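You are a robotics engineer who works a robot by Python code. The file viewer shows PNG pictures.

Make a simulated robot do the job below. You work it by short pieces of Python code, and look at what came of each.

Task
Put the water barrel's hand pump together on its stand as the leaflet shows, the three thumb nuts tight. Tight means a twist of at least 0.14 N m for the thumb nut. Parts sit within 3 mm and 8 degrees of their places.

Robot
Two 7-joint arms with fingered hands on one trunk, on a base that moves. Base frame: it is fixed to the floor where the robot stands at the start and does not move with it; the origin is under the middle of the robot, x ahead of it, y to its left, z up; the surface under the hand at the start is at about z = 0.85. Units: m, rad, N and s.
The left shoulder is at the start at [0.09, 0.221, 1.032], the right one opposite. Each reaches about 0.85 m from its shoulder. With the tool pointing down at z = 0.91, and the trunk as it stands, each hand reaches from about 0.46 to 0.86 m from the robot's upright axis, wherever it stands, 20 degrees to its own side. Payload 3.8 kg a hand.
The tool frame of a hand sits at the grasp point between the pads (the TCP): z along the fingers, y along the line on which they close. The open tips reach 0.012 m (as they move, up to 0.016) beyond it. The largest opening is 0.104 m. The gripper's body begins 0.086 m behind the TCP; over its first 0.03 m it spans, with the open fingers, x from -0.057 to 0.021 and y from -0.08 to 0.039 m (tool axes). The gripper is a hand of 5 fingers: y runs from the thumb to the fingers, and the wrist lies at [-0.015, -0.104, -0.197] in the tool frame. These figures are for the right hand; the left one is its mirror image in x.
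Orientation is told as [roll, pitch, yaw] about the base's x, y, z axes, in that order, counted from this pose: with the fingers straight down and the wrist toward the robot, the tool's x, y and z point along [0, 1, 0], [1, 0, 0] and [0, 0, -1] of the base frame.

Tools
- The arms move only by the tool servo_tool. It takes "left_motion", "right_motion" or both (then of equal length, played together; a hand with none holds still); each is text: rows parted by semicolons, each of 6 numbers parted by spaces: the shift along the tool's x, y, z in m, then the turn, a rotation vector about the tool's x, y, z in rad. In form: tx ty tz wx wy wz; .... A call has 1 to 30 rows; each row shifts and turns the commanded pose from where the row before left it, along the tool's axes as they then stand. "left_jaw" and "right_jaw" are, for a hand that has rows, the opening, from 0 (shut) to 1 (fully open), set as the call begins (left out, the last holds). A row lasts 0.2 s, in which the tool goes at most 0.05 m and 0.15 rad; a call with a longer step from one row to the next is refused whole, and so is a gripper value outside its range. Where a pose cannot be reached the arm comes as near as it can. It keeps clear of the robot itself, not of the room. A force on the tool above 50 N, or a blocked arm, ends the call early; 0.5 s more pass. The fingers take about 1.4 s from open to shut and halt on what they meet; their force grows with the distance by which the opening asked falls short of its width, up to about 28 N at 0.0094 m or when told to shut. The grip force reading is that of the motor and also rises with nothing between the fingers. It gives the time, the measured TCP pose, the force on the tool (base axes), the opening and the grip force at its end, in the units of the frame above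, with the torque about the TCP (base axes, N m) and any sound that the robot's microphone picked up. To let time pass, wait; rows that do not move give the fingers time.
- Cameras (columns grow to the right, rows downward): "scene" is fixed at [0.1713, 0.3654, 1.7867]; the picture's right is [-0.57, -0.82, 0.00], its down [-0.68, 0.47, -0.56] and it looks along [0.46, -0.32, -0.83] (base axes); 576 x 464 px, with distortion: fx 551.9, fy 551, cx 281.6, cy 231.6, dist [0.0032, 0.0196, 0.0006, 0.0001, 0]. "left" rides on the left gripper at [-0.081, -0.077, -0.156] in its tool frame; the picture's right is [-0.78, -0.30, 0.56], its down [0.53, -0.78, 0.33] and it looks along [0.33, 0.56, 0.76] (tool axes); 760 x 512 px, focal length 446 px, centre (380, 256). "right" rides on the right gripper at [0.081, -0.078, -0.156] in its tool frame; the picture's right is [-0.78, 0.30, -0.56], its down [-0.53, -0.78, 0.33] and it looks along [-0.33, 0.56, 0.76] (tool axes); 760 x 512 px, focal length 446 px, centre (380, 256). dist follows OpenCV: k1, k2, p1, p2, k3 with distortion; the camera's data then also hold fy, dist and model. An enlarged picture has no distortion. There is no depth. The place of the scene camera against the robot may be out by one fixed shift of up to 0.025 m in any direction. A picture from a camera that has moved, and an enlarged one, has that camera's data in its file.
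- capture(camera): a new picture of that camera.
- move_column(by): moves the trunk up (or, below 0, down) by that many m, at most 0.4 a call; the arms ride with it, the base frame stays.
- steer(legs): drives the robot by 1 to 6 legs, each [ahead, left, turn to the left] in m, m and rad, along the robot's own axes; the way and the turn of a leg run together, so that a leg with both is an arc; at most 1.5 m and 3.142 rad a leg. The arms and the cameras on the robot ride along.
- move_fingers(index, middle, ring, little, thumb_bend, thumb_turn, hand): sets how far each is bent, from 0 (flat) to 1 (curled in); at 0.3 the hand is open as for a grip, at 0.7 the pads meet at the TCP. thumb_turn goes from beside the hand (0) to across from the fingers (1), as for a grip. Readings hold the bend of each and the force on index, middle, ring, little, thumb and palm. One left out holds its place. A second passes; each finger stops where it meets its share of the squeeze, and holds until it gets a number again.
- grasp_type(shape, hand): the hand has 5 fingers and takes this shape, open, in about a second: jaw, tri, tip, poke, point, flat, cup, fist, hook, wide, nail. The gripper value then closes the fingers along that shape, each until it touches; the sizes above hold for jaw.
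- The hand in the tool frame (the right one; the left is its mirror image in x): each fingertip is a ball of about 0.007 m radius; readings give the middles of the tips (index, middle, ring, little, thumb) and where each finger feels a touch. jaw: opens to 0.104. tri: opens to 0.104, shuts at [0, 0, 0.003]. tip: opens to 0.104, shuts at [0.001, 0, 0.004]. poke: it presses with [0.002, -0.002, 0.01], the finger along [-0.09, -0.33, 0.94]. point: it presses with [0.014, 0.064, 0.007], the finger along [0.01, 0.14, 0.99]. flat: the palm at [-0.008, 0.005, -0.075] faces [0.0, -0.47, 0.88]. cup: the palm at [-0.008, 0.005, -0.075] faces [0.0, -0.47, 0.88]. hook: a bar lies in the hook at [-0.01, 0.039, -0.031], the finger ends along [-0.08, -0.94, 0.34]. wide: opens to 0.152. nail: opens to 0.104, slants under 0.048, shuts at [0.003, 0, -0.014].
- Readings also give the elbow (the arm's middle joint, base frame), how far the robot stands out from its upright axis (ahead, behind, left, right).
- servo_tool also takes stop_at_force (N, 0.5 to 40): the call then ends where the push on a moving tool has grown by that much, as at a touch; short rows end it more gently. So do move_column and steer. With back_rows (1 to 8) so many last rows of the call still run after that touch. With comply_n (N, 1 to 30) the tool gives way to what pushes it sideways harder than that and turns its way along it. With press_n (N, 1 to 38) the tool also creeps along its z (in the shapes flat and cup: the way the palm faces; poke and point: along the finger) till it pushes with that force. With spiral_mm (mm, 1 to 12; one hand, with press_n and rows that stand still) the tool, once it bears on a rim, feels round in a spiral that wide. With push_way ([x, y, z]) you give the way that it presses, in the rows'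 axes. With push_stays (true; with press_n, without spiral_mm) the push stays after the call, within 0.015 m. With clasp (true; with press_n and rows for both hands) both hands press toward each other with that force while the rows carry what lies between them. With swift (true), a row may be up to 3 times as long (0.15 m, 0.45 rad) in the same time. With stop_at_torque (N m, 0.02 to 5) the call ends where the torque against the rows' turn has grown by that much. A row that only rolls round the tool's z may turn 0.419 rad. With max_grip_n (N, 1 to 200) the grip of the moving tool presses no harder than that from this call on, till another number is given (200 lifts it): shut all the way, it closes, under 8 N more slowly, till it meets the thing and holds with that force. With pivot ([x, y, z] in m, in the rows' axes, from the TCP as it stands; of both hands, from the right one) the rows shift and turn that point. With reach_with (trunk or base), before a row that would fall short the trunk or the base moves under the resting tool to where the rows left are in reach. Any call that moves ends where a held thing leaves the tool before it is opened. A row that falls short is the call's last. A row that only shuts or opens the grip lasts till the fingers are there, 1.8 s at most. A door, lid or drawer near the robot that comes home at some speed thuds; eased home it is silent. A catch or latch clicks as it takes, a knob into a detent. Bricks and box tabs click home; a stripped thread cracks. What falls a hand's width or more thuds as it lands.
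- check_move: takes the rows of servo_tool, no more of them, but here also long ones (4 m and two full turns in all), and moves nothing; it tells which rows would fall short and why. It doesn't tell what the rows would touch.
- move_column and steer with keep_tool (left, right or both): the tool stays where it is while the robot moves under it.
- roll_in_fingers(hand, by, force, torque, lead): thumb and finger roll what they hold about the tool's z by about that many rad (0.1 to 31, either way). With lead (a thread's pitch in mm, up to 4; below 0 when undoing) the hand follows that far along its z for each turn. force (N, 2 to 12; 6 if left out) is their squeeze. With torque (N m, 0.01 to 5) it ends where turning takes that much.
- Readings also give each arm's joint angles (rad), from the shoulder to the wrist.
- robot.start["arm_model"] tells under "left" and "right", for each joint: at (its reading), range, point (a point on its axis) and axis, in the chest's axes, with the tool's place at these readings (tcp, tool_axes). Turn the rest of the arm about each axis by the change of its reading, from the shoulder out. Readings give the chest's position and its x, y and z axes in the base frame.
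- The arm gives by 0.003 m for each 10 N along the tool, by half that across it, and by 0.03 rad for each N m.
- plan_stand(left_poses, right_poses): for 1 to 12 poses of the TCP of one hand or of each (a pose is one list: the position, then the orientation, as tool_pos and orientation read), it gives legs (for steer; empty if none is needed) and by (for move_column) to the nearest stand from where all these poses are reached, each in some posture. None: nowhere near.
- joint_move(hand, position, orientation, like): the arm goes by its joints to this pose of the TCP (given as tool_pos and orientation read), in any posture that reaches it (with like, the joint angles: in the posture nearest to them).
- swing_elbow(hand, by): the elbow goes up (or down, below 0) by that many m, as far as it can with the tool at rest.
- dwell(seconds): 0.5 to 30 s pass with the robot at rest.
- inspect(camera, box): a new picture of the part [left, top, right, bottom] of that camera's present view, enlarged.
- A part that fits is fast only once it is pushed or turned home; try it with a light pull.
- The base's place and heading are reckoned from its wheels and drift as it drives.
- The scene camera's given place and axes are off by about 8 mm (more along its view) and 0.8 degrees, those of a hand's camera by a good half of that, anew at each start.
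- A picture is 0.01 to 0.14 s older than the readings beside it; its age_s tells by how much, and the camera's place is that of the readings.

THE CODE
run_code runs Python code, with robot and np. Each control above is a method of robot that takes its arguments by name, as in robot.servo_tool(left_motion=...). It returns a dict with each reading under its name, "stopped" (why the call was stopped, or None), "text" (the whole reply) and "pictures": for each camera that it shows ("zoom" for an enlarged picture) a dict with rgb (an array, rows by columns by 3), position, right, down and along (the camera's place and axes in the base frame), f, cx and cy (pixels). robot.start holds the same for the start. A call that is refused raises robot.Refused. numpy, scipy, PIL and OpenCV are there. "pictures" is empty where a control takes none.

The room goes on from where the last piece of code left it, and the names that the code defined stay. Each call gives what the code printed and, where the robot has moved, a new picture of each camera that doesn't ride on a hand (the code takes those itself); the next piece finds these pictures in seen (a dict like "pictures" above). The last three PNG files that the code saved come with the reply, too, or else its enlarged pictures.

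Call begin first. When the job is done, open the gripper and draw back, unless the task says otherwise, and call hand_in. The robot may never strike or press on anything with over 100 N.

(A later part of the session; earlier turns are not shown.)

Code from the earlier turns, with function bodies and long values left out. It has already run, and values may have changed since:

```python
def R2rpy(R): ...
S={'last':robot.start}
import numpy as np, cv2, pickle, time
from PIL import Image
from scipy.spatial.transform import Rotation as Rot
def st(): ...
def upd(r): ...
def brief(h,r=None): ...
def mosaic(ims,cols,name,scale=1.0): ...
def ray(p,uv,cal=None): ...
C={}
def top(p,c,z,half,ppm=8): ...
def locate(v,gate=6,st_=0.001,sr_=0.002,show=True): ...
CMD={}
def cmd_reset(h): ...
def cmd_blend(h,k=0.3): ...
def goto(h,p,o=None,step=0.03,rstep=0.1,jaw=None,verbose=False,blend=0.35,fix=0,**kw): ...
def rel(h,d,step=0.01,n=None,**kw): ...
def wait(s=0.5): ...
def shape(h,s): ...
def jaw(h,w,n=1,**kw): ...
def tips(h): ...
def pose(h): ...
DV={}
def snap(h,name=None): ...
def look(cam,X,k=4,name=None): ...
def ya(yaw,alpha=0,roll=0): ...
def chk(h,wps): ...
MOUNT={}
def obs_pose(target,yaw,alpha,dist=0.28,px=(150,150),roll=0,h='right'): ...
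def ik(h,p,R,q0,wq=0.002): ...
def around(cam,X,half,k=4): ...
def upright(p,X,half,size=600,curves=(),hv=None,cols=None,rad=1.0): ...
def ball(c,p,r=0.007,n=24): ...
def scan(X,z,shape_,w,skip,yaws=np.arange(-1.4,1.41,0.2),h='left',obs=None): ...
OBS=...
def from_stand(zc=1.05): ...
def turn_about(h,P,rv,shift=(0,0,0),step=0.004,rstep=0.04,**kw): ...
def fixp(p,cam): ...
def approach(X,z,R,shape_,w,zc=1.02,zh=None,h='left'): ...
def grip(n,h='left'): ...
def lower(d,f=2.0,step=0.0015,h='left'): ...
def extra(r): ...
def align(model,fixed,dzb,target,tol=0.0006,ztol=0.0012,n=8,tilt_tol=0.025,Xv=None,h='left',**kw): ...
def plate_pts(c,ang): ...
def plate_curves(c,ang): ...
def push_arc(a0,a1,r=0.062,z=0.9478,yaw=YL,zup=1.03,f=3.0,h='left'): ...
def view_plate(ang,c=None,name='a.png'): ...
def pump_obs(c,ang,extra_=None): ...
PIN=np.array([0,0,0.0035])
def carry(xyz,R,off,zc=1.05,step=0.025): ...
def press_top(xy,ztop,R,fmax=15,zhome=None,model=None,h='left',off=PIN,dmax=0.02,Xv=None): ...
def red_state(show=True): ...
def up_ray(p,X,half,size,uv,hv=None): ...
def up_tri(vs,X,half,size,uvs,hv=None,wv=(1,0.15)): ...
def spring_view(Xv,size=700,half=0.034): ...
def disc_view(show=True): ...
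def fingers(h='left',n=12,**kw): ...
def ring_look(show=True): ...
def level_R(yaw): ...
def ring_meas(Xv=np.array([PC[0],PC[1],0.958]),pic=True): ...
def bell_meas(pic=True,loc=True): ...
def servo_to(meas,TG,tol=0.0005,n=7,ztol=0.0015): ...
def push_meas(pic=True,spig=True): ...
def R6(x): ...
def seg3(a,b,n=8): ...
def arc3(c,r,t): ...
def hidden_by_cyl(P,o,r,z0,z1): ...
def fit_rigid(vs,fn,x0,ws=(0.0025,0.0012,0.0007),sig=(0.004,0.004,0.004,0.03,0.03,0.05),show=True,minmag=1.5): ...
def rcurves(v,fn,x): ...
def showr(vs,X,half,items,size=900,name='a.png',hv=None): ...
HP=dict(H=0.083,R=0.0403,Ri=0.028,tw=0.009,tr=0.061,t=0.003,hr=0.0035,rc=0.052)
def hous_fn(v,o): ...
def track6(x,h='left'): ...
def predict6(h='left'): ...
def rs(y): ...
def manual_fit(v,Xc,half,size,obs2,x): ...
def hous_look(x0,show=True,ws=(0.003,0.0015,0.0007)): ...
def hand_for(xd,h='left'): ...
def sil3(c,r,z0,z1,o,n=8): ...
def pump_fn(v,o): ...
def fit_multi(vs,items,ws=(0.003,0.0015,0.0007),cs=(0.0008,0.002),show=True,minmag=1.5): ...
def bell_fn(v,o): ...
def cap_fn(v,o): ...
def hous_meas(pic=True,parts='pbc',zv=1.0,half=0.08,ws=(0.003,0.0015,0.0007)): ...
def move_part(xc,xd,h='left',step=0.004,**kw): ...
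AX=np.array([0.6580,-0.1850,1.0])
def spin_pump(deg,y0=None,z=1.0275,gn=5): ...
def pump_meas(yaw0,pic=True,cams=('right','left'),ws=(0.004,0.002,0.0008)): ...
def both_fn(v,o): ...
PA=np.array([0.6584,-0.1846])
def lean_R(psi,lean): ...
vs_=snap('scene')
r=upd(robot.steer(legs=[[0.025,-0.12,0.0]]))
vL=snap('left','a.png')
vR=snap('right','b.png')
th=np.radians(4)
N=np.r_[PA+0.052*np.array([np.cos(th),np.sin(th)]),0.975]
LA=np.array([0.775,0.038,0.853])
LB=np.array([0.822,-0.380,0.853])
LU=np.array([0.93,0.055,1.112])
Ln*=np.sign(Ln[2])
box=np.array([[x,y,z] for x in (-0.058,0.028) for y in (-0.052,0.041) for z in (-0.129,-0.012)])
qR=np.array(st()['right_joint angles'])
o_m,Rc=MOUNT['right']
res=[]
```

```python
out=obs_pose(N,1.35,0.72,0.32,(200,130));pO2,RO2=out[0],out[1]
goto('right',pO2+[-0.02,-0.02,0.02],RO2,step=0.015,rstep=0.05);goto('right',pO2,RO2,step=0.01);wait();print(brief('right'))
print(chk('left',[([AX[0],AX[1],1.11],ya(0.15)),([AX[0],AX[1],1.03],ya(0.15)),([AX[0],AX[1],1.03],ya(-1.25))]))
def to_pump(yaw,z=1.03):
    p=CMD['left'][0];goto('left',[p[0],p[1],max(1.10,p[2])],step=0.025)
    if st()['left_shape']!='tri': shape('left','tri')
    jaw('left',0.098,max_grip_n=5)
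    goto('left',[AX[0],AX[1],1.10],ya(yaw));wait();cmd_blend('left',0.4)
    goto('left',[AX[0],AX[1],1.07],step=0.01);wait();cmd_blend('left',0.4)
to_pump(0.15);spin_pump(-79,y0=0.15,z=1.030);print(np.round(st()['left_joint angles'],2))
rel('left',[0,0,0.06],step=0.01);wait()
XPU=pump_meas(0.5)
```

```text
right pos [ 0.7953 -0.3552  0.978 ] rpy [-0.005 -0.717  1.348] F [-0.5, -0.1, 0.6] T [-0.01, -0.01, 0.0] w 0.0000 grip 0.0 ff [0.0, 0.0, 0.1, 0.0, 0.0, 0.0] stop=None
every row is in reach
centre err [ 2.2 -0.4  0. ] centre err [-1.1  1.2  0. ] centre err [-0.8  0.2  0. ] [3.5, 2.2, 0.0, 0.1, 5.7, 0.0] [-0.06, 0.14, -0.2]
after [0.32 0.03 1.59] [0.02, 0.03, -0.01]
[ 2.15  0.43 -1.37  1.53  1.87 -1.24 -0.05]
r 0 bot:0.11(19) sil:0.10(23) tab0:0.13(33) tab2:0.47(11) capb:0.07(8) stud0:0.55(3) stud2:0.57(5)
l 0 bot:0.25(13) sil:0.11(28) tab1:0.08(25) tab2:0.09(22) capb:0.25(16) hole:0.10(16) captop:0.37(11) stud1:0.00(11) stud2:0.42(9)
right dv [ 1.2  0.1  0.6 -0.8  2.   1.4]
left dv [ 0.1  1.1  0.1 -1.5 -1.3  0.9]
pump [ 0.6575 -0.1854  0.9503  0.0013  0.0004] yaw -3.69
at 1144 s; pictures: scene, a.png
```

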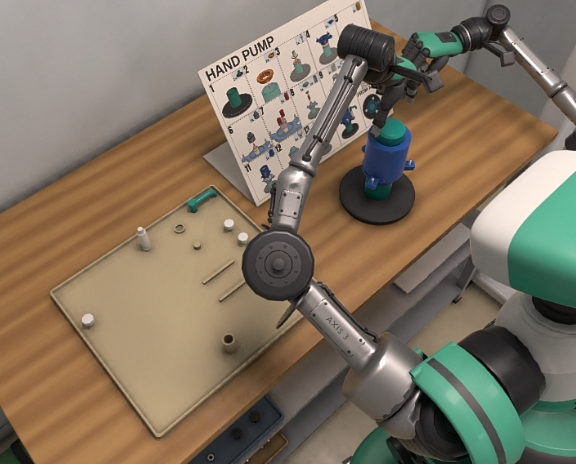

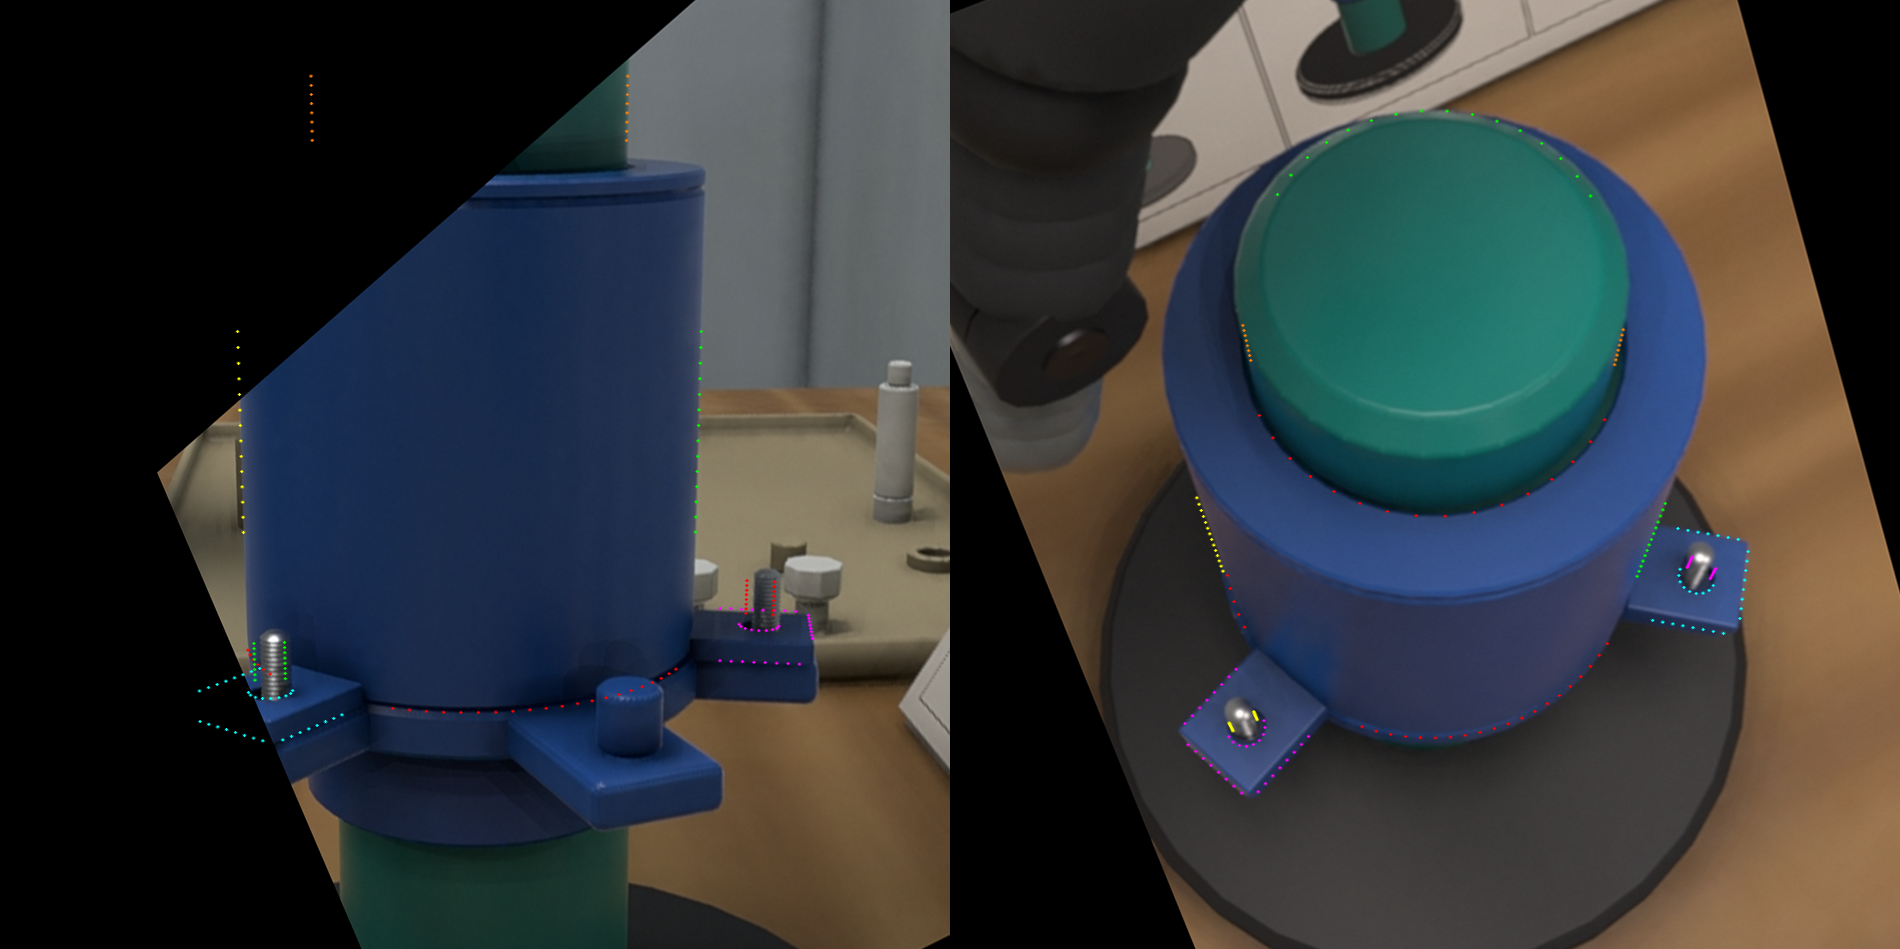

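```python
from_stand(1.11)
XN={'A':C['nutA'][:3].copy(),'B':C['nutB'][:3].copy(),'C':C['nutC'][:3].copy()}
OBS.pop('housing',None)
scan(XN['B'],0.878,'tip',0.030,('nutB',),yaws=np.arange(-1.6,0.1,0.2))
scan(XN['A'],0.878,'tip',0.030,('nutA','nutB'),yaws=np.arange(-1.6,0.1,0.2))
goto('left',[XN['B'][0],XN['B'][1],1.0],ya(-1.2));shape('left','tip');jaw('left',0.030);wait();cmd_blend('left',0.4)
goto('left',[XN['B'][0],XN['B'][1],0.91],step=0.015);wait();cmd_blend('left',0.4)
v=look('left',XN['B']-[0,0,0.008],5);v2=look('left',XN['A']-[0,0,0.008],5)
vr=look('right',XN['A']-[0,0,0.01],6)
mosaic([upright(v,XN['B']-[0,0,0.008],0.02,600),upright(v2,XN['A']-[0,0,0.008],0.02,600),upright(vr,XN['A']-[0,0,0.01],0.02,600)],3,'a.png')
mosaic([top(v,XN['B'],0.880,0.015,20),top(v2,XN['A'],0.880,0.015,20)],2,'b.png')
```

```text
yaw -1.6 rim 10 nutA 29 springpeg 54 | yaw -1.4 rim 10 nutA 29 springpeg 59 | yaw -1.2 rim 10 nutA 28 springpeg 65 | yaw -1.0 rim 11 nutA 23 springpeg 70 | yaw -0.8 rim 13 nutA 19 springpeg 67 | yaw -0.6 nutA 14 rim 16 springpeg 65 | yaw -0.4 nutA 9 rim 19 springpeg 64 | yaw -0.2 nutA 4 rim 23 springpeg 61 | yaw -0.0 nutA 1 rim 27 springpeg 58 | 
yaw -1.6 rim 10 springpeg 34 spout 54 | yaw -1.4 rim 10 springpeg 35 spout 52 | yaw -1.2 rim 10 springpeg 38 spout 48 | yaw -1.0 rim 11 springpeg 42 spout 47 | yaw -0.8 rim 13 spout 46 springpeg 47 | yaw -0.6 rim 16 spout 45 springpeg 52 | yaw -0.4 rim 19 spout 45 springpeg 57 | yaw -0.2 rim 23 spout 49 springpeg 56 | yaw -0.0 rim 28 spout 49 springpeg 55 |
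at 1157 s; pictures: scene, a.png, b.png
```

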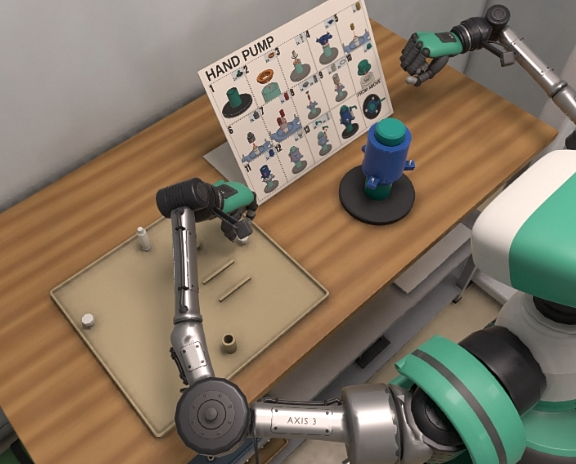

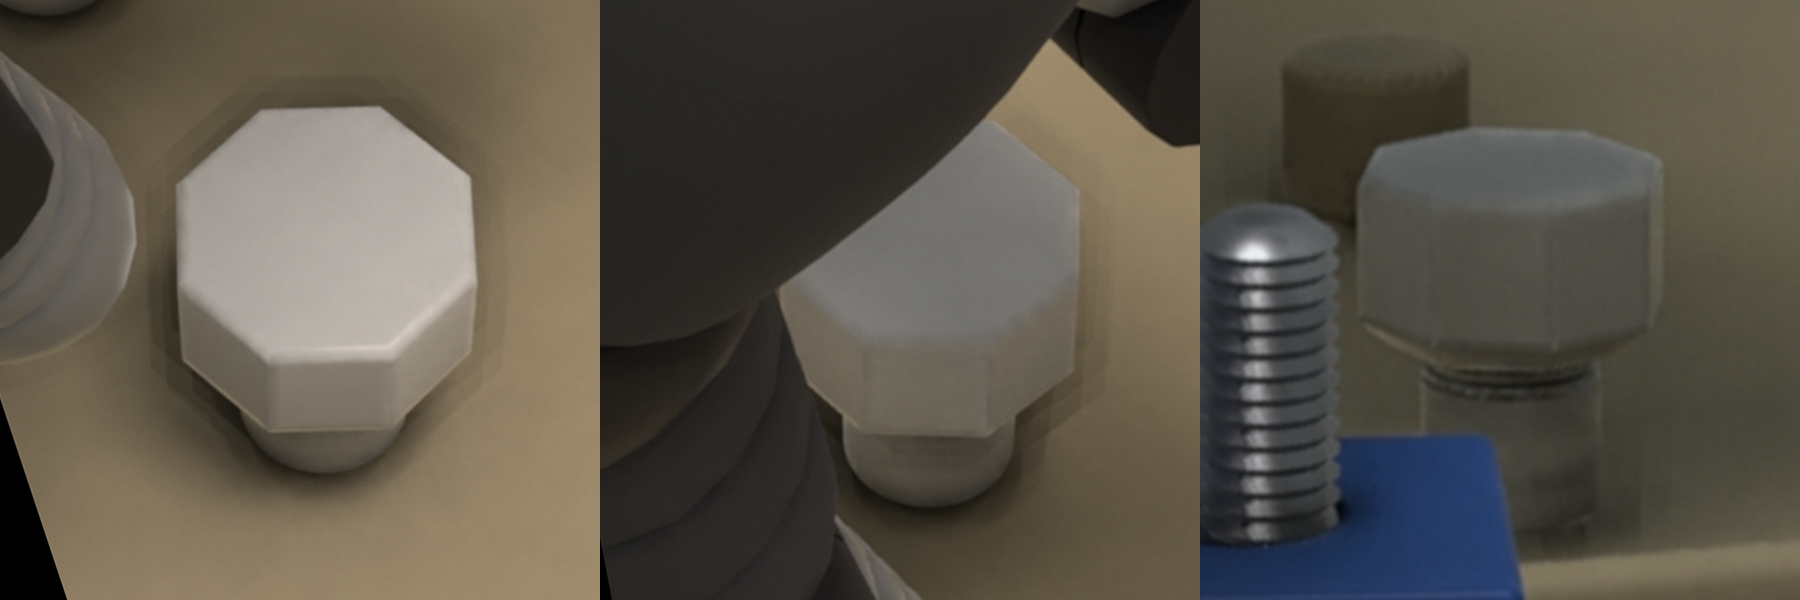

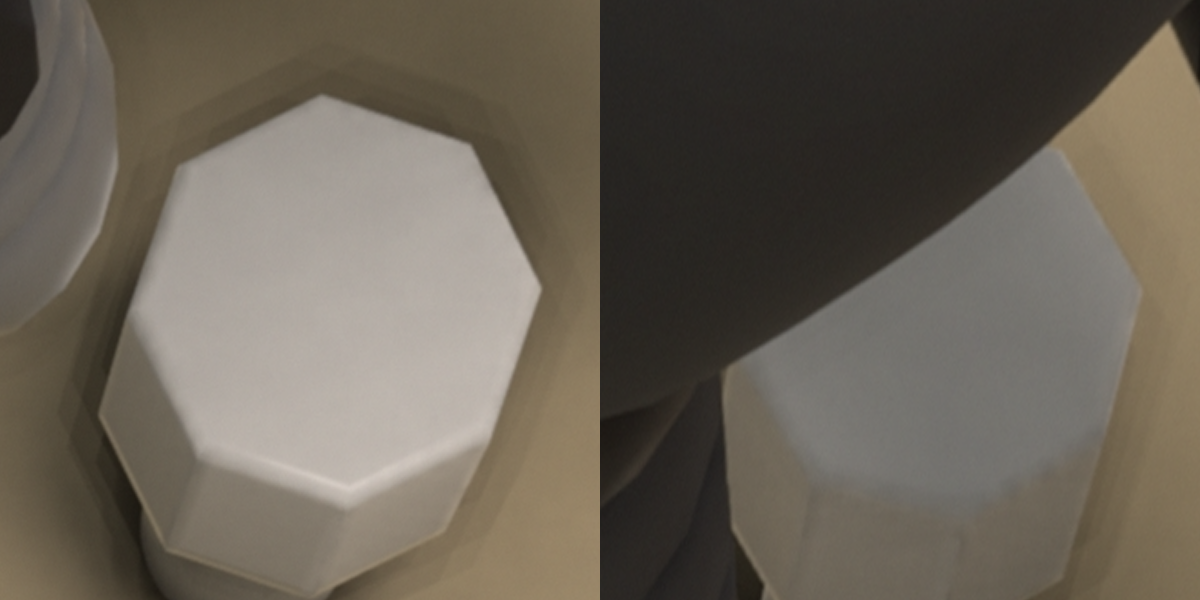

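```python
code='''
NP=dict(H=0.0235,zb=0.0143,Rv=0.0102,rs=0.006,head=True)
def nut_fn(v,o):
    n=NP;out=[];az=np.arctan2(o[1],o[0]);a=np.arange(9)*np.pi/4;V=np.c_[np.cos(a),np.sin(a),0*a]*n['Rv'];steep=o[2]>np.hypot(o[0],o[1])*0.6
    if n['head']:
        L=[]
        for i in range(8):
            c=np.cos(a[i]+np.pi/8-az)
            if c<-0.1: L.append(seg3(V[i]+[0,0,n['H']],V[i+1]+[0,0,n['H']],5))
            elif c>0.2 and steep: L.append(seg3(V[i]+[0,0,n['zb']],V[i+1]+[0,0,n['zb']],5))
        out.append(('head',(np.vstack([l[0] for l in L]),np.vstack([l[1] for l in L]))))
        lat=V[:8]@[-np.sin(az),np.cos(az),0];L=[seg3(V[i]+[0,0,n['zb']],V[i]+[0,0,n['H']],5) for i in (lat.argmax(),lat.argmin())]
        out.append(('hs',(np.vstack([l[0] for l in L]),np.vstack([l[1] for l in L]))))
    for nm,(P,T) in (('shank',sil3([0,0],n['rs'],0.0005,0.010,o)),('foot',arc3([0,0,0.0002],n['rs']-0.0002,az+np.linspace(-1.3,1.3,14)))):
        s=np.linspace(0.002,0.25,150)[None,:,None];Q=P[:,None,:]+s*(o-P)[:,None,:];k=~((np.hypot(Q[...,0],Q[...,1])<n['Rv']+0.0005)&(Q[...,2]>n['zb'])&(Q[...,2]<n['H'])).any(1)
        out.append((nm,(P[k],T[k])))
    return out
def centre_rigid(fn,x0,zt,dz,off,tol=0.0006,n=7,k=5,ztol=0.001,h='left',half=0.025):
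    """bring the tool point off onto the standing part's axis at height zt"""
    G=[];x=np.array(x0,float)
    for it in range(n):
        wait();p,Rt=pose(h);v=look(h,x[:3]+[0,0,dz],k);v['dv']=np.zeros(6)
        x=fit_rigid([v],fn,np.r_[x[:2],x0[2:5],x[5]],ws=(0.003,0.0015,0.0006),sig=(0.004,0.004,0.0002,0.001,0.001,0.1),show=(it==0))
        q=p+Rt@np.array(off);e=np.r_[x[:2]-q[:2],zt-q[2]];print(np.round(e*1000,1),end=' ')
        if (np.linalg.norm(e[:2])<tol and abs(e[2])<ztol) or it==n-1: break
        G.append(CMD[h][0]+e);w=0.7**np.arange(len(G))[::-1];g=(np.array(G)*w[:,None]).sum(0)/w.sum()
        d=g-CMD[h][0];m=np.linalg.norm(d)
        if m<0.0008: d=d+e/np.linalg.norm(e)*(0.0008-m)
        rel(h,d,step=0.004)
    print();T=tips(h);Image.fromarray(upright(v,x[:3]+[0,0,dz],half,700,rcurves(v,fn,x)+[ball(T[i],v) for i in (0,4)])).save('a.png');return x
'''
open('lib19.py','w').write(code);exec(code)
xn=fit_rigid([v],nut_fn,np.r_[0.7111,0.110,0.8567,0,0,np.radians(3.6)],sig=(0.004,0.004,0.0003,0.001,0.001,0.1))
LEAN=0.12
psi=xn[5]+np.pi/8-np.pi/2;RN=lean_R(psi,LEAN);print(psi)
q=np.r_[xn[:2],0.8757]-RN@PIN
goto('left',q+[0,0,0.02],RN,step=0.006);wait();cmd_blend('left',0.4)
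xn=centre_rigid(nut_fn,xn,0.8757+0.016,0.015,PIN,tol=0.001,n=3)
lower(0.014,f=1.5,step=0.003)
xn=centre_rigid(nut_fn,xn,0.8757,0.015,PIN)
print(np.round(np.array(st()['left_fingertips'])*1000,1).tolist())
```

```text
pose [ 0.711   0.1099  0.8568  0.     -0.0001] yaw 6.32 lhead:0.16(35) lhs:0.09(10) lfoot:0.07(12)
-1.0678420373970692
pose [ 0.7113  0.1101  0.8568  0.     -0.0001] yaw 8.47 lhead:0.23(24) lhs:0.05(10) lfoot:0.02(10)
[ 0.8  0.7 -3.1] [-0.9  1.3 -1.2] [-0.4  0.6 -0.7] 
lowered 14.8 mm free F [0.01 0.   0.42] w 0.0282 [0.1, 0.0, 0.0, 0.0, 0.0, 0.0]
pose [ 0.7119  0.1109  0.8568  0.     -0.0002] yaw 9.32 lhead:0.23(32) lhs:0.05(10) lfoot:0.02(12)
[ 1.1  0.8 -1.9] [-1.3 -1.2  0.2] [-1.3 -1.2  0.2] [-0.5  2.5  0.4] [-0.4  1.3 -0.4] [ 1.4 -0.6 -0.6] [ 0.7  1.2 -0.4] 
[[-0.1, 21.8, 4.1], [9.0, -4.0, -46.6], [24.4, -7.0, -54.7], [35.6, -8.5, -62.0], [0.4, -22.9, 3.4]]
at 1169 s; pictures: scene, a.png
```

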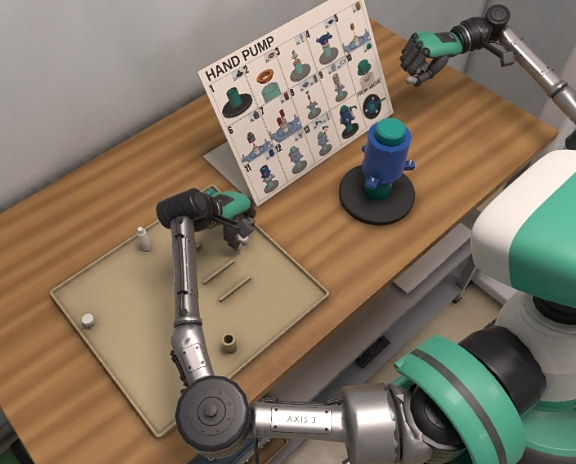

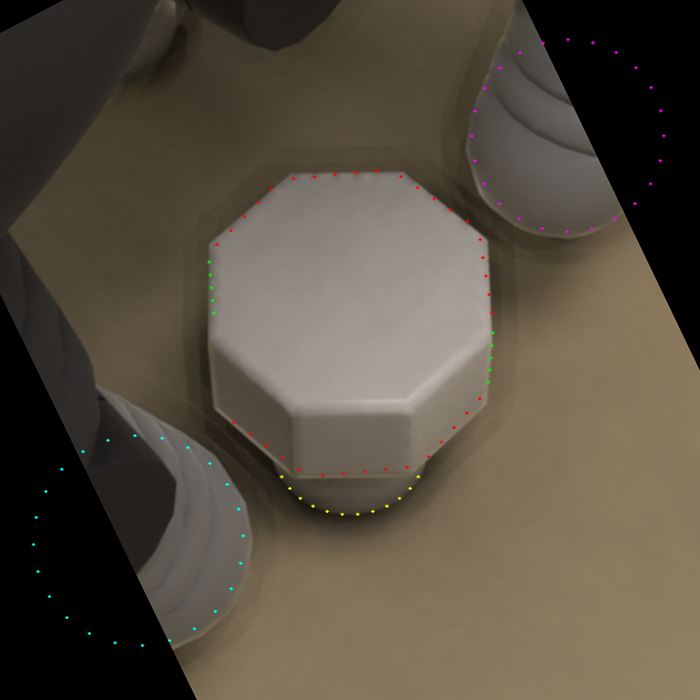

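```python
NP.update(Rv=0.0104,zb=0.0138);xn[5]=np.radians(5.5)
xn=centre_rigid(nut_fn,xn,0.8755,0.015,PIN,tol=0.0008,n=4)
grip(5)
rel('left',[0,0,0.012],step=0.002);wait();print(brief('left'))
def nut_look(x0=None,show=True,k=5):
    x=predict6() if x0 is None else x0;p,R=pose('left');v=look('left',x[:3]+[0,0,0.013],k);v['dv']=np.zeros(6)
    x=fit_rigid([v],nut_fn,x,ws=(0.003,0.0015,0.0006),sig=(0.003,0.003,0.0007,0.05,0.05,0.1),show=show);track6(x)
    print('head centre in tool',np.round(R.T@(x[:3]+R6(x)@[0,0,0.0187]-p)*1000,1),'axis',np.round(S['h6'][1][:,2],3))
    showr([v],x[:3]+[0,0,0.013],0.025,[(nut_fn,x)],700);return x
p,R=pose('left');T=np.array(st()['left_fingertips']);mid=p+R@((T[0]+T[4])/2)
x=nut_look(np.r_[mid-[0,0,0.0188],0,0,xn[5]])
```

```text
pose [ 0.713   0.1106  0.8568 -0.     -0.0002] yaw 4.90 lhead:0.04(30) lhs:0.04(10) lfoot:0.05(10)
[ 0.7  1.1 -0.7] [-2.4 -1.3 -0.2] [ 0.5 -1.  -0.3] [ 0.5 -1.  -0.2] 
left pos [0.7129 0.1098 0.8794] rpy [-0.12   0.003 -1.067] F [-0.3, -1.0, 0.5] T [0.0, 0.01, 0.01] w 0.0111 grip 4.9 ff [5.7, 0.1, 0.1, 0.0, 5.6, 0.1] stop=None tips [[-1.9, 14.0, 5.1], [8.6, -2.2, -56.5], [0.2, -15.2, 2.9]] F [0.06, 0.1, 0.62]
left pos [0.7141 0.1088 0.8908] rpy [-0.12   0.003 -1.067] F [-0.8, -0.1, -0.5] T [0.02, 0.03, 0.02] w 0.0111 grip 4.8 ff [5.6, 0.0, 0.1, 0.0, 5.6, 0.1] stop=None
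pose [ 0.7116  0.1121  0.8676 -0.0088 -0.0131] yaw 2.31 lhead:0.10(25) lhs:0.15(6) lfoot:0.02(8)
head centre in tool [ 0.1 -1.9  4.5] axis [-0.127 -0.017 -0.992]
at 1177 s; pictures: scene, a.png
```

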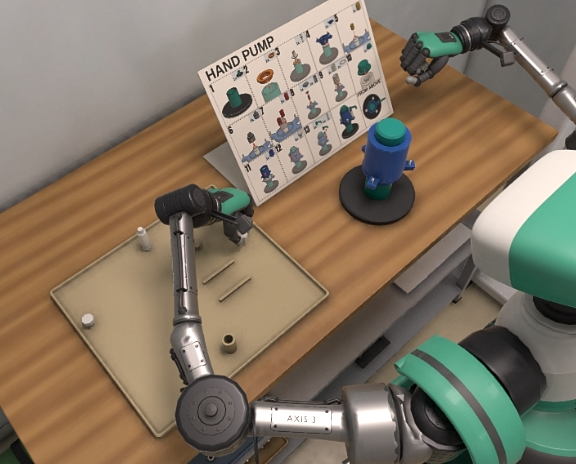

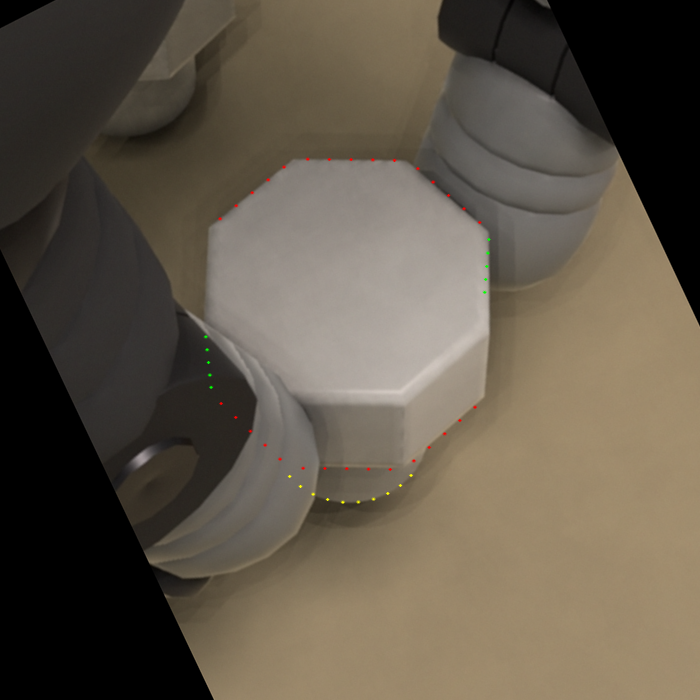

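```python
OBS.pop('nutB')
TH=np.radians(-3.5);ur=np.array([np.cos(TH),np.sin(TH),0]);ut=np.array([-ur[1],ur[0],0]);SD=np.r_[PA,0.950]+0.052*ur
def nut_pose(bottom,psi):
    """hand pose with the held nut upright, its foot at bottom, hand heading psi"""
    t,Q=S['h6'];Rn=ya(psi);a=Rn@Q[:,2];ax=np.cross(a,[0,0,1.]);R=Rot.from_rotvec(ax/np.linalg.norm(ax)*np.arcsin(np.linalg.norm(ax))).as_matrix()@Rn
    return np.array(bottom)-R@t,R
PSI=TH-np.pi/2
w1=nut_pose([0.725,0.09,0.99],-1.4);w2=nut_pose(SD+0.035*ur+[0,0.03,0.04],PSI);w3=nut_pose(SD+0.02*ur+[0,0,0.02],PSI);w4=nut_pose(SD+[0,0,0.004],PSI)
print(chk('left',[w1,w2,w3,w4]))
p=CMD['left'][0];goto('left',p+[0,0,0.04],step=0.01);goto('left',*w1,step=0.02);goto('left',*w2,step=0.02);wait();cmd_blend('left',0.4)
goto('left',*w3,step=0.006,stop_at_force=2,verbose=True);wait();print(np.round(st()['left_joint angles'],2))
Xv=SD+0.008*ur+[0,0,0.05];vr=around('right',Xv,0.06,3);vl=look('left',SD+0.01*ur+[0,0,0.02],3)
mosaic([upright(vr,Xv,0.065,900),upright(vl,SD+0.01*ur+[0,0,0.02],0.04,900)],2,'a.png')
```

```text
every row is in reach
left pos [ 0.7325 -0.1936  0.9939] rpy [-0.126  0.02  -1.637] F [0.2, 0.4, 0.2] T [0.02, 0.03, -0.02] w 0.0111 grip 4.6 ff [5.4, 0.1, 0.0, 0.0, 5.4, 0.0] stop=None
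[ 2.07  0.03 -1.38  0.68  2.12 -1.56 -0.84]
at 1186 s; pictures: scene, a.png
```

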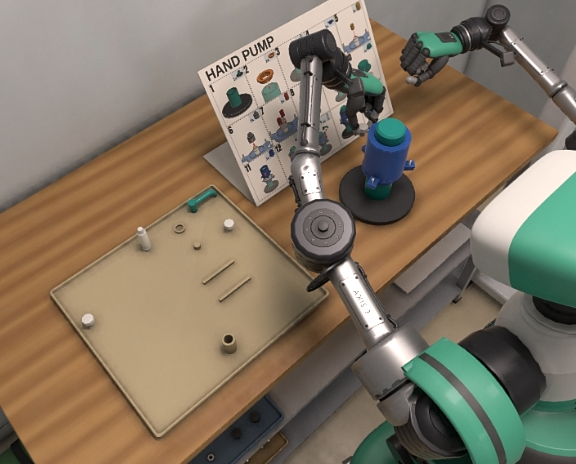

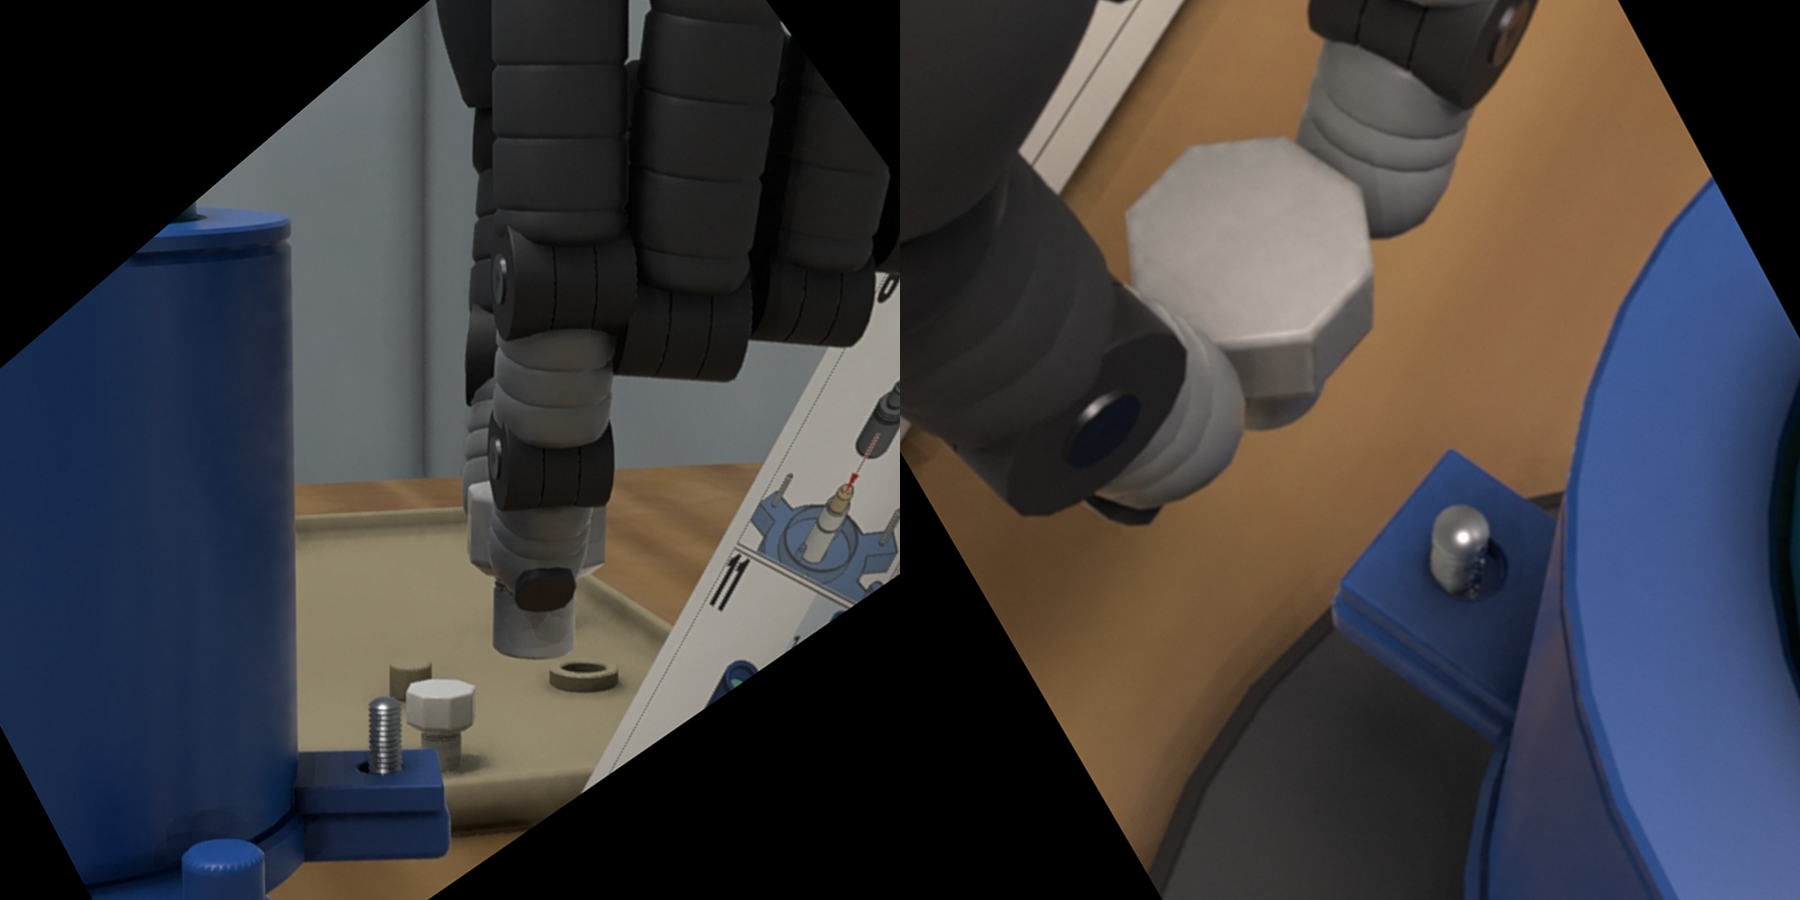

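```python
code='''
def stud_fn(v,o):
    """origin: stud's foot on the plate"""
    out=[('sil',sil3([0,0],0.00235,0.0052,0.0125,o,10))]
    c=np.array([0,0,0.0119]);a=(c-o)/np.linalg.norm(c-o);u=np.cross(a,[0,0,1.]);u/=np.linalg.norm(u);w=np.cross(u,a);t=np.linspace(0.5,np.pi-0.5,9)
    out.append(('dome',(c+0.0024*(np.outer(np.cos(t),u)+np.outer(np.sin(t),w)),np.outer(-np.sin(t),u)+np.outer(np.cos(t),w))))
    return out
def tab_fn(v,o):
    """housing frame, tab 0 toward +x"""
    out=[];az=np.arctan2(o[1],o[0]);D=np.hypot(o[0],o[1]);h=HP;L=[]
    for s in (1,-1):
        near=o[1]*s>h['tw'];L.append(seg3([0.043,s*(h['tw']-(0 if near else 0.0002)),-0.0074 if near else h['t']],[h['tr'],s*(h['tw']-(0 if near else 0.0002)),-0.0074 if near else h['t']],10))
    if v['cam']=='left': L.append(seg3([h['tr'],-h['tw'],h['t']],[h['tr'],h['tw'],h['t']],10))
    P=np.vstack([l[0] for l in L]);T=np.vstack([l[1] for l in L]);k=~hidden_by_cyl(P,o,h['R']+0.0015,0,h['H']);out.append(('tab',(P[k],T[k])))
    for s in (1,-1):
        a=az+s*np.arccos(h['R']/D)
        if np.cos(a)>0: c=h['R']*np.array([np.cos(a),np.sin(a),0]);out.append(('wall',seg3(c+[0,0,0.003],c+[0,0,0.05],14)))
    if v['cam']=='left': out.append(('top',arc3([0,0,h['H']-0.0003],h['R'],np.linspace(-0.6,0.35,14))))
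    return out
'''
open('lib20.py','w').write(code);exec(code)
def nut_meas(pic=True,first=False,head=True,stud=True,k=6):
    Xv=S['stud'][:3]+[0,0,0.018];vr=look('right',Xv,k);vl=look('left',Xv,4);vl['dv']=np.zeros(6);vr['dv']=S['dvr'].copy()
    t=1e-5
    it=[(nut_fn,predict6(),(0.003,0.003,0.003,0.04,0.04,0.1)),(tab_fn,S['tab'],(0.001,0.001,0.0003,0.003,0.003,0.03) if first else (t,t,t,t,t,t))]
    if stud: it.append((stud_fn,S['stud'],(0.002,0.002,0.0005,t,t,t) if first else (t,t,t,t,t,t)))
    xs=fit_multi([vr,vl],it,show=first,ws=(0.003,0.0015,0.0006),cs=(0.0008,0.002));S['dvr']=vr['dv'].copy();S['v']=[vr,vl];track6(xs[0])
    if first: S['tab']=xs[1];S['stud']=xs[2]
    x=xs[0];print('nut foot - stud foot mm',np.round((x[:3]-S['stud'][:3])*1000,1),'tilt',np.round(x[3:5],3),'yaw %.1f'%np.degrees(x[5]))
    if pic: showr([vr,vl],Xv,0.032,[(i[0],y) for i,y in zip(it,xs)],900)
    return x
S['stud']=np.r_[SD,0,0,0];S['tab']=np.r_[0.6576,-0.1849,0.9503,0,0,TH];S['dvr']=np.zeros(6)
goto('left',*nut_pose(SD+0.012*ur+[0,0,0.018],PSI),step=0.003);wait()
x=nut_meas(first=True);print(S['stud'],S['tab'])
```

```text
r 0 head:0.31(4) hs:0.17(8) shank:0.05(15) foot:0.10(14)
r 1 tab:0.11(18) wall:0.01(12)
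r 2 sil:0.21(9) dome:0.26(7)
l 0 head:0.04(26) hs:0.06(10) foot:0.04(8)
l 1 tab:0.04(22) wall:0.03(14) top:0.09(5)
l 2 sil:0.02(10) dome:0.12(5)
right dv [ 0.5 -0.1  0.   0.2  0.8  0.3]
left dv [ 0.2  1.  -0.1 -1.3 -0.2  0.9]
nut foot - stud foot mm [10.1 -3.4 18.9] tilt [0.027 0.009] yaw -26.2
[ 0.7126 -0.1861  0.9499 -0.      0.     -0.    ] [ 0.656  -0.1866  0.9504  0.0004  0.0009 -0.0597]
at 1188 s; pictures: scene, a.png
```

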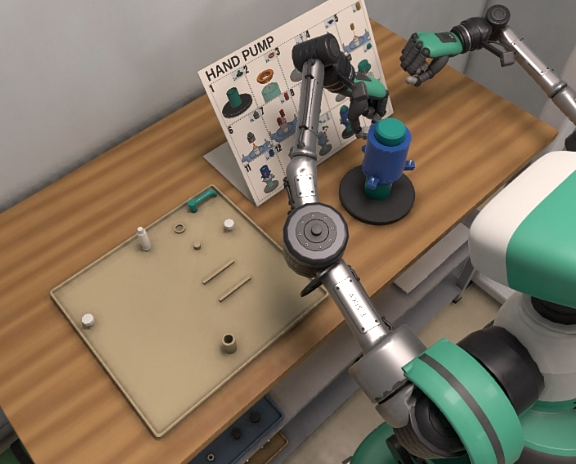

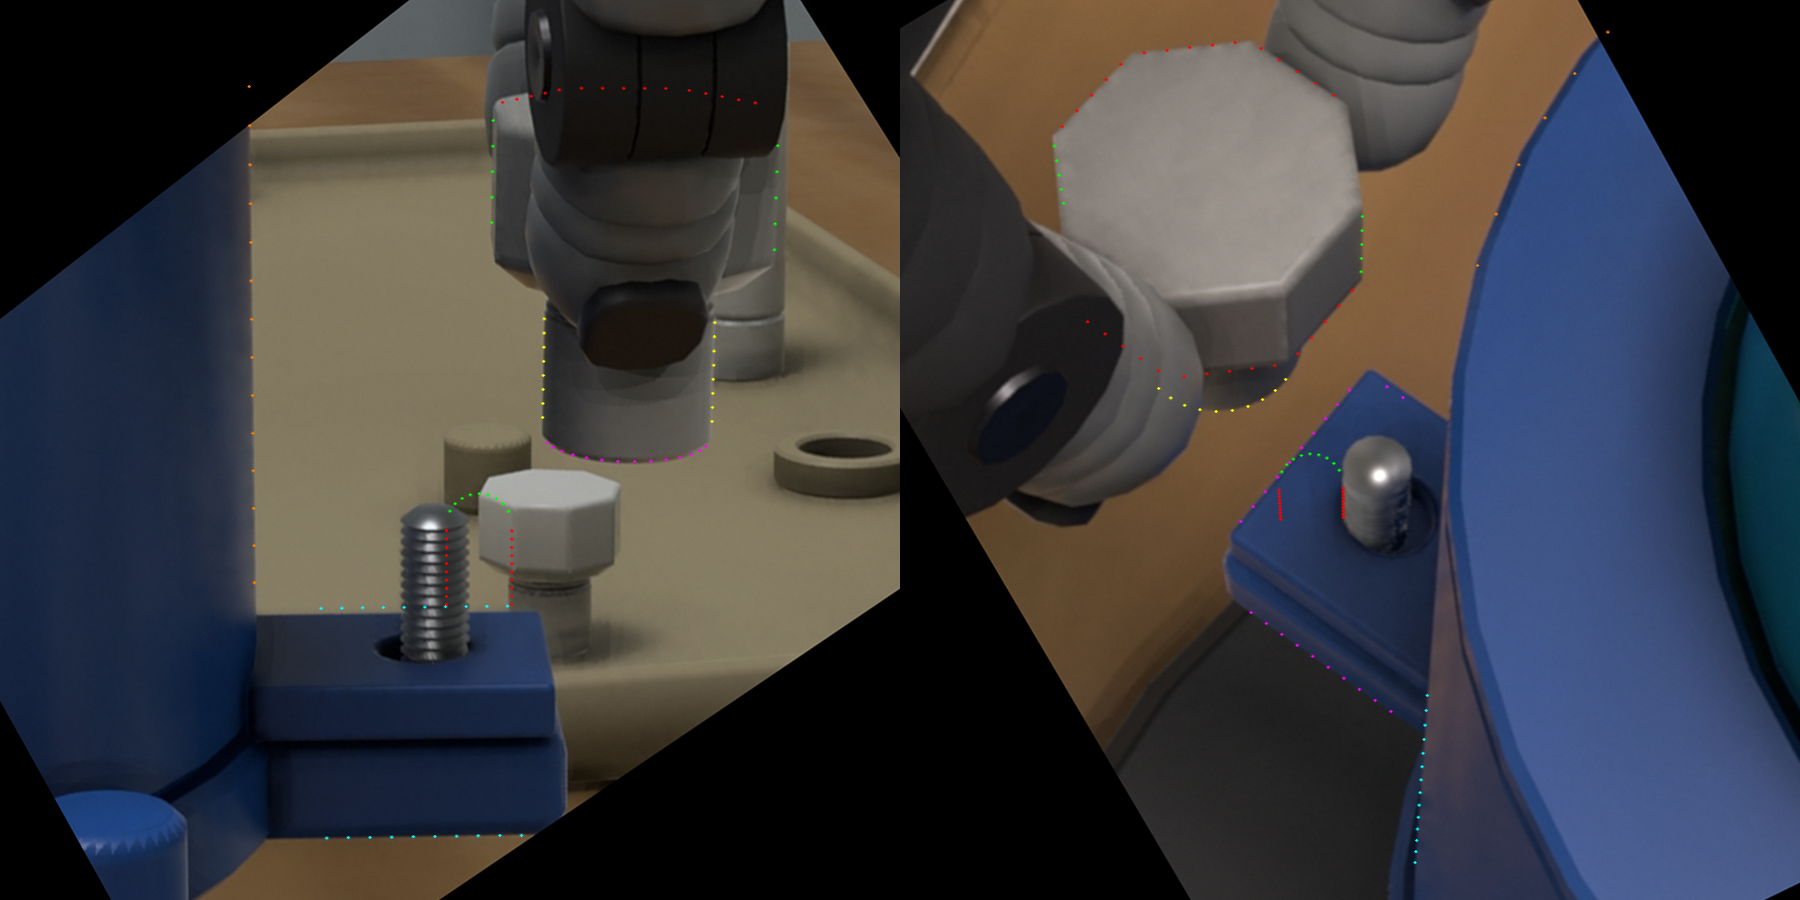

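```python
code=open('lib20.py').read().replace('-0.0074','-0.0069').replace("[('sil',sil3([0,0],0.00235","[('ribsil',sil3([0,0],0.00235").replace("('dome'","('ribdome'").replace('0.0119]','0.0121]')
open('lib20.py','w').write(code);exec(code)
S['stud']=np.r_[S['tab'][:3]+R6(S['tab'])@[0.053,0,0],0,0,0];S['stud'][2]=0.950
x=nut_meas(first=True);print(S['stud'],S['tab'])
```

```text
r 0 head:0.29(4) hs:0.35(7) shank:0.05(15) foot:0.06(14)
r 1 tab:0.02(18) wall:0.04(12)
r 2 ribsil:0.07(20) ribdome:0.08(9)
l 0 head:0.06(26) hs:0.06(10) foot:0.09(8)
l 1 tab:0.03(20) wall:0.03(14) top:0.06(6)
l 2 ribsil:0.20(20) ribdome:0.04(9)
right dv [ 0.4 -0.2  0.1  0.3  0.7  0.3]
left dv [ 0.1  0.5 -0.2 -0.7 -0.2  0.5]
nut foot - stud foot mm [13.7  0.3 18.5] tilt [0.031 0.008] yaw -25.4
[ 0.7089 -0.1903  0.9504  0.      0.      0.    ] [ 0.6558 -0.1873  0.9502  0.0006  0.0025 -0.0551]
at 1188 s; pictures: a.png
```

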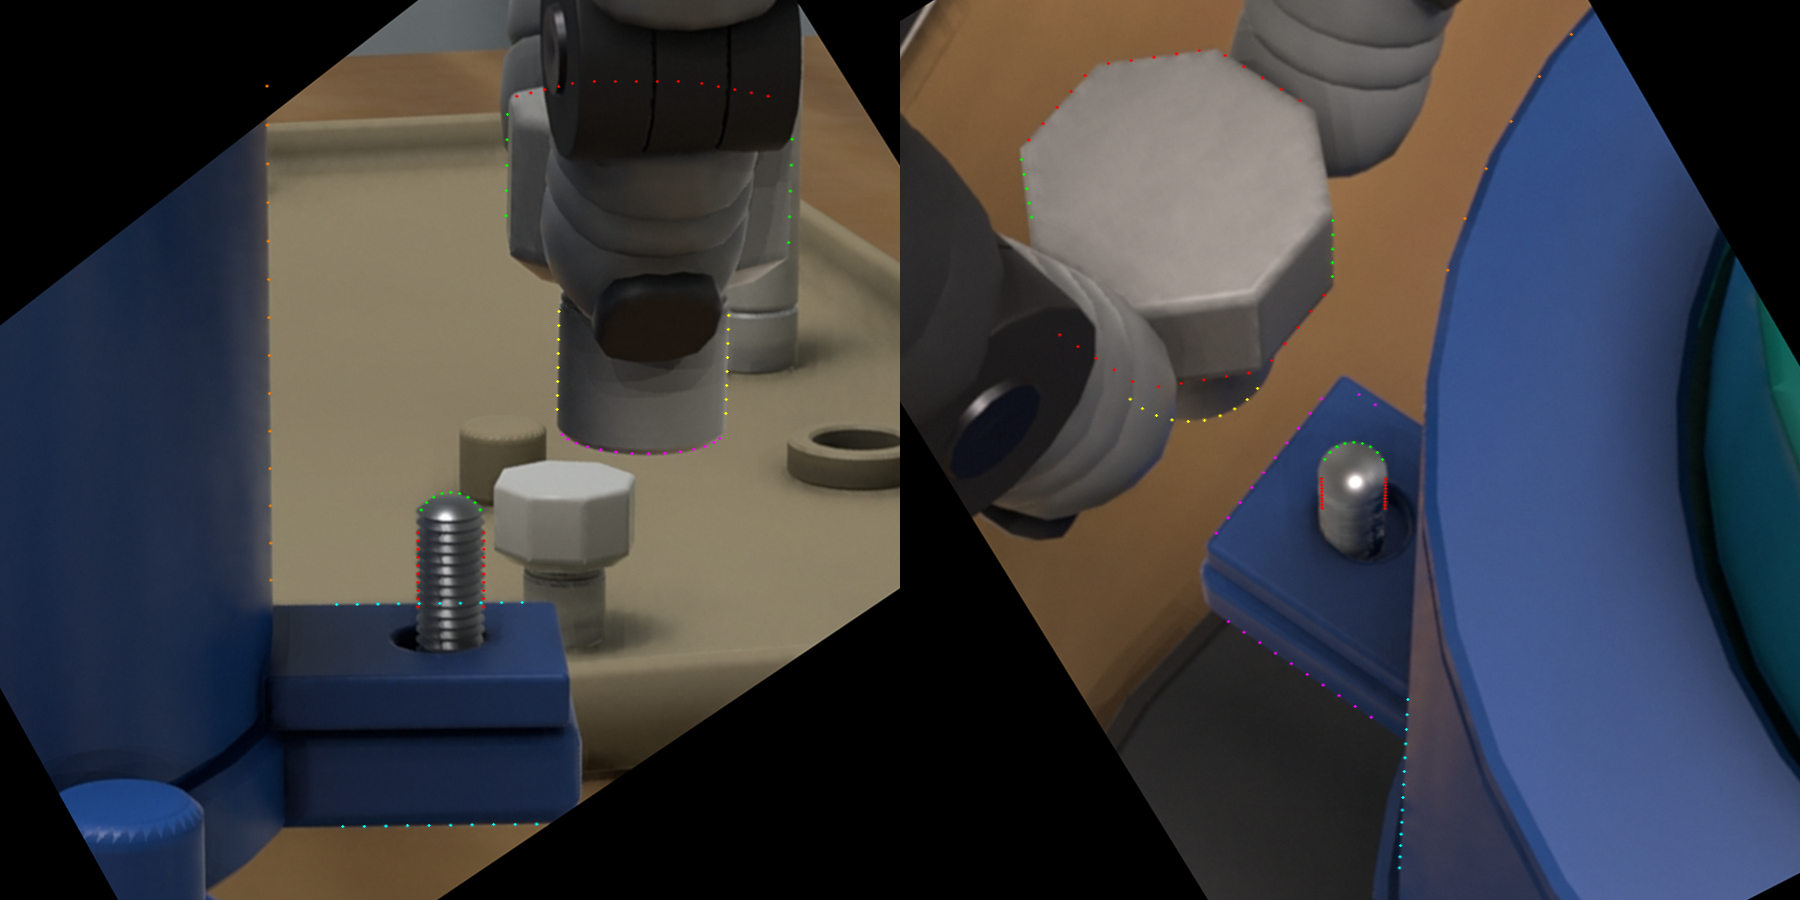

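```python
turn_about('left',x[:3],[-0.02,-0.006,0],S['stud'][:3]+[0,0,0.0175]-x[:3],step=0.002);wait()
def nm2(pic=True):
    x=nut_meas(pic=pic);return x,x[:3]
x,b=servo_to(nm2,S['stud'][:3]+[0,0,0.0165],tol=0.0005,n=8,ztol=0.0012)
```

```text
nut foot - stud foot mm [ 0.9  0.7 11.7] tilt [ 0.01  -0.007] yaw -25.5
nut foot - stud foot mm [-0.1  1.  17.1] tilt [ 0.037 -0.017] yaw -24.7
nut foot - stud foot mm [-1.  -1.8 16.8] tilt [ 0.068 -0.01 ] yaw -26.1
nut foot - stud foot mm [ 0.3  1.7 15.7] tilt [ 0.062 -0.011] yaw -25.1
nut foot - stud foot mm [ 0.   0.8 16. ] tilt [ 0.069 -0.008] yaw -25.7
nut foot - stud foot mm [-0.2  0.4 17.2] tilt [ 0.078 -0.015] yaw -24.9
nut foot - stud foot mm [-0.2  0.4 17.3] tilt [ 0.07  -0.012] yaw -24.8
at 1195 s; pictures: scene, a.png
```

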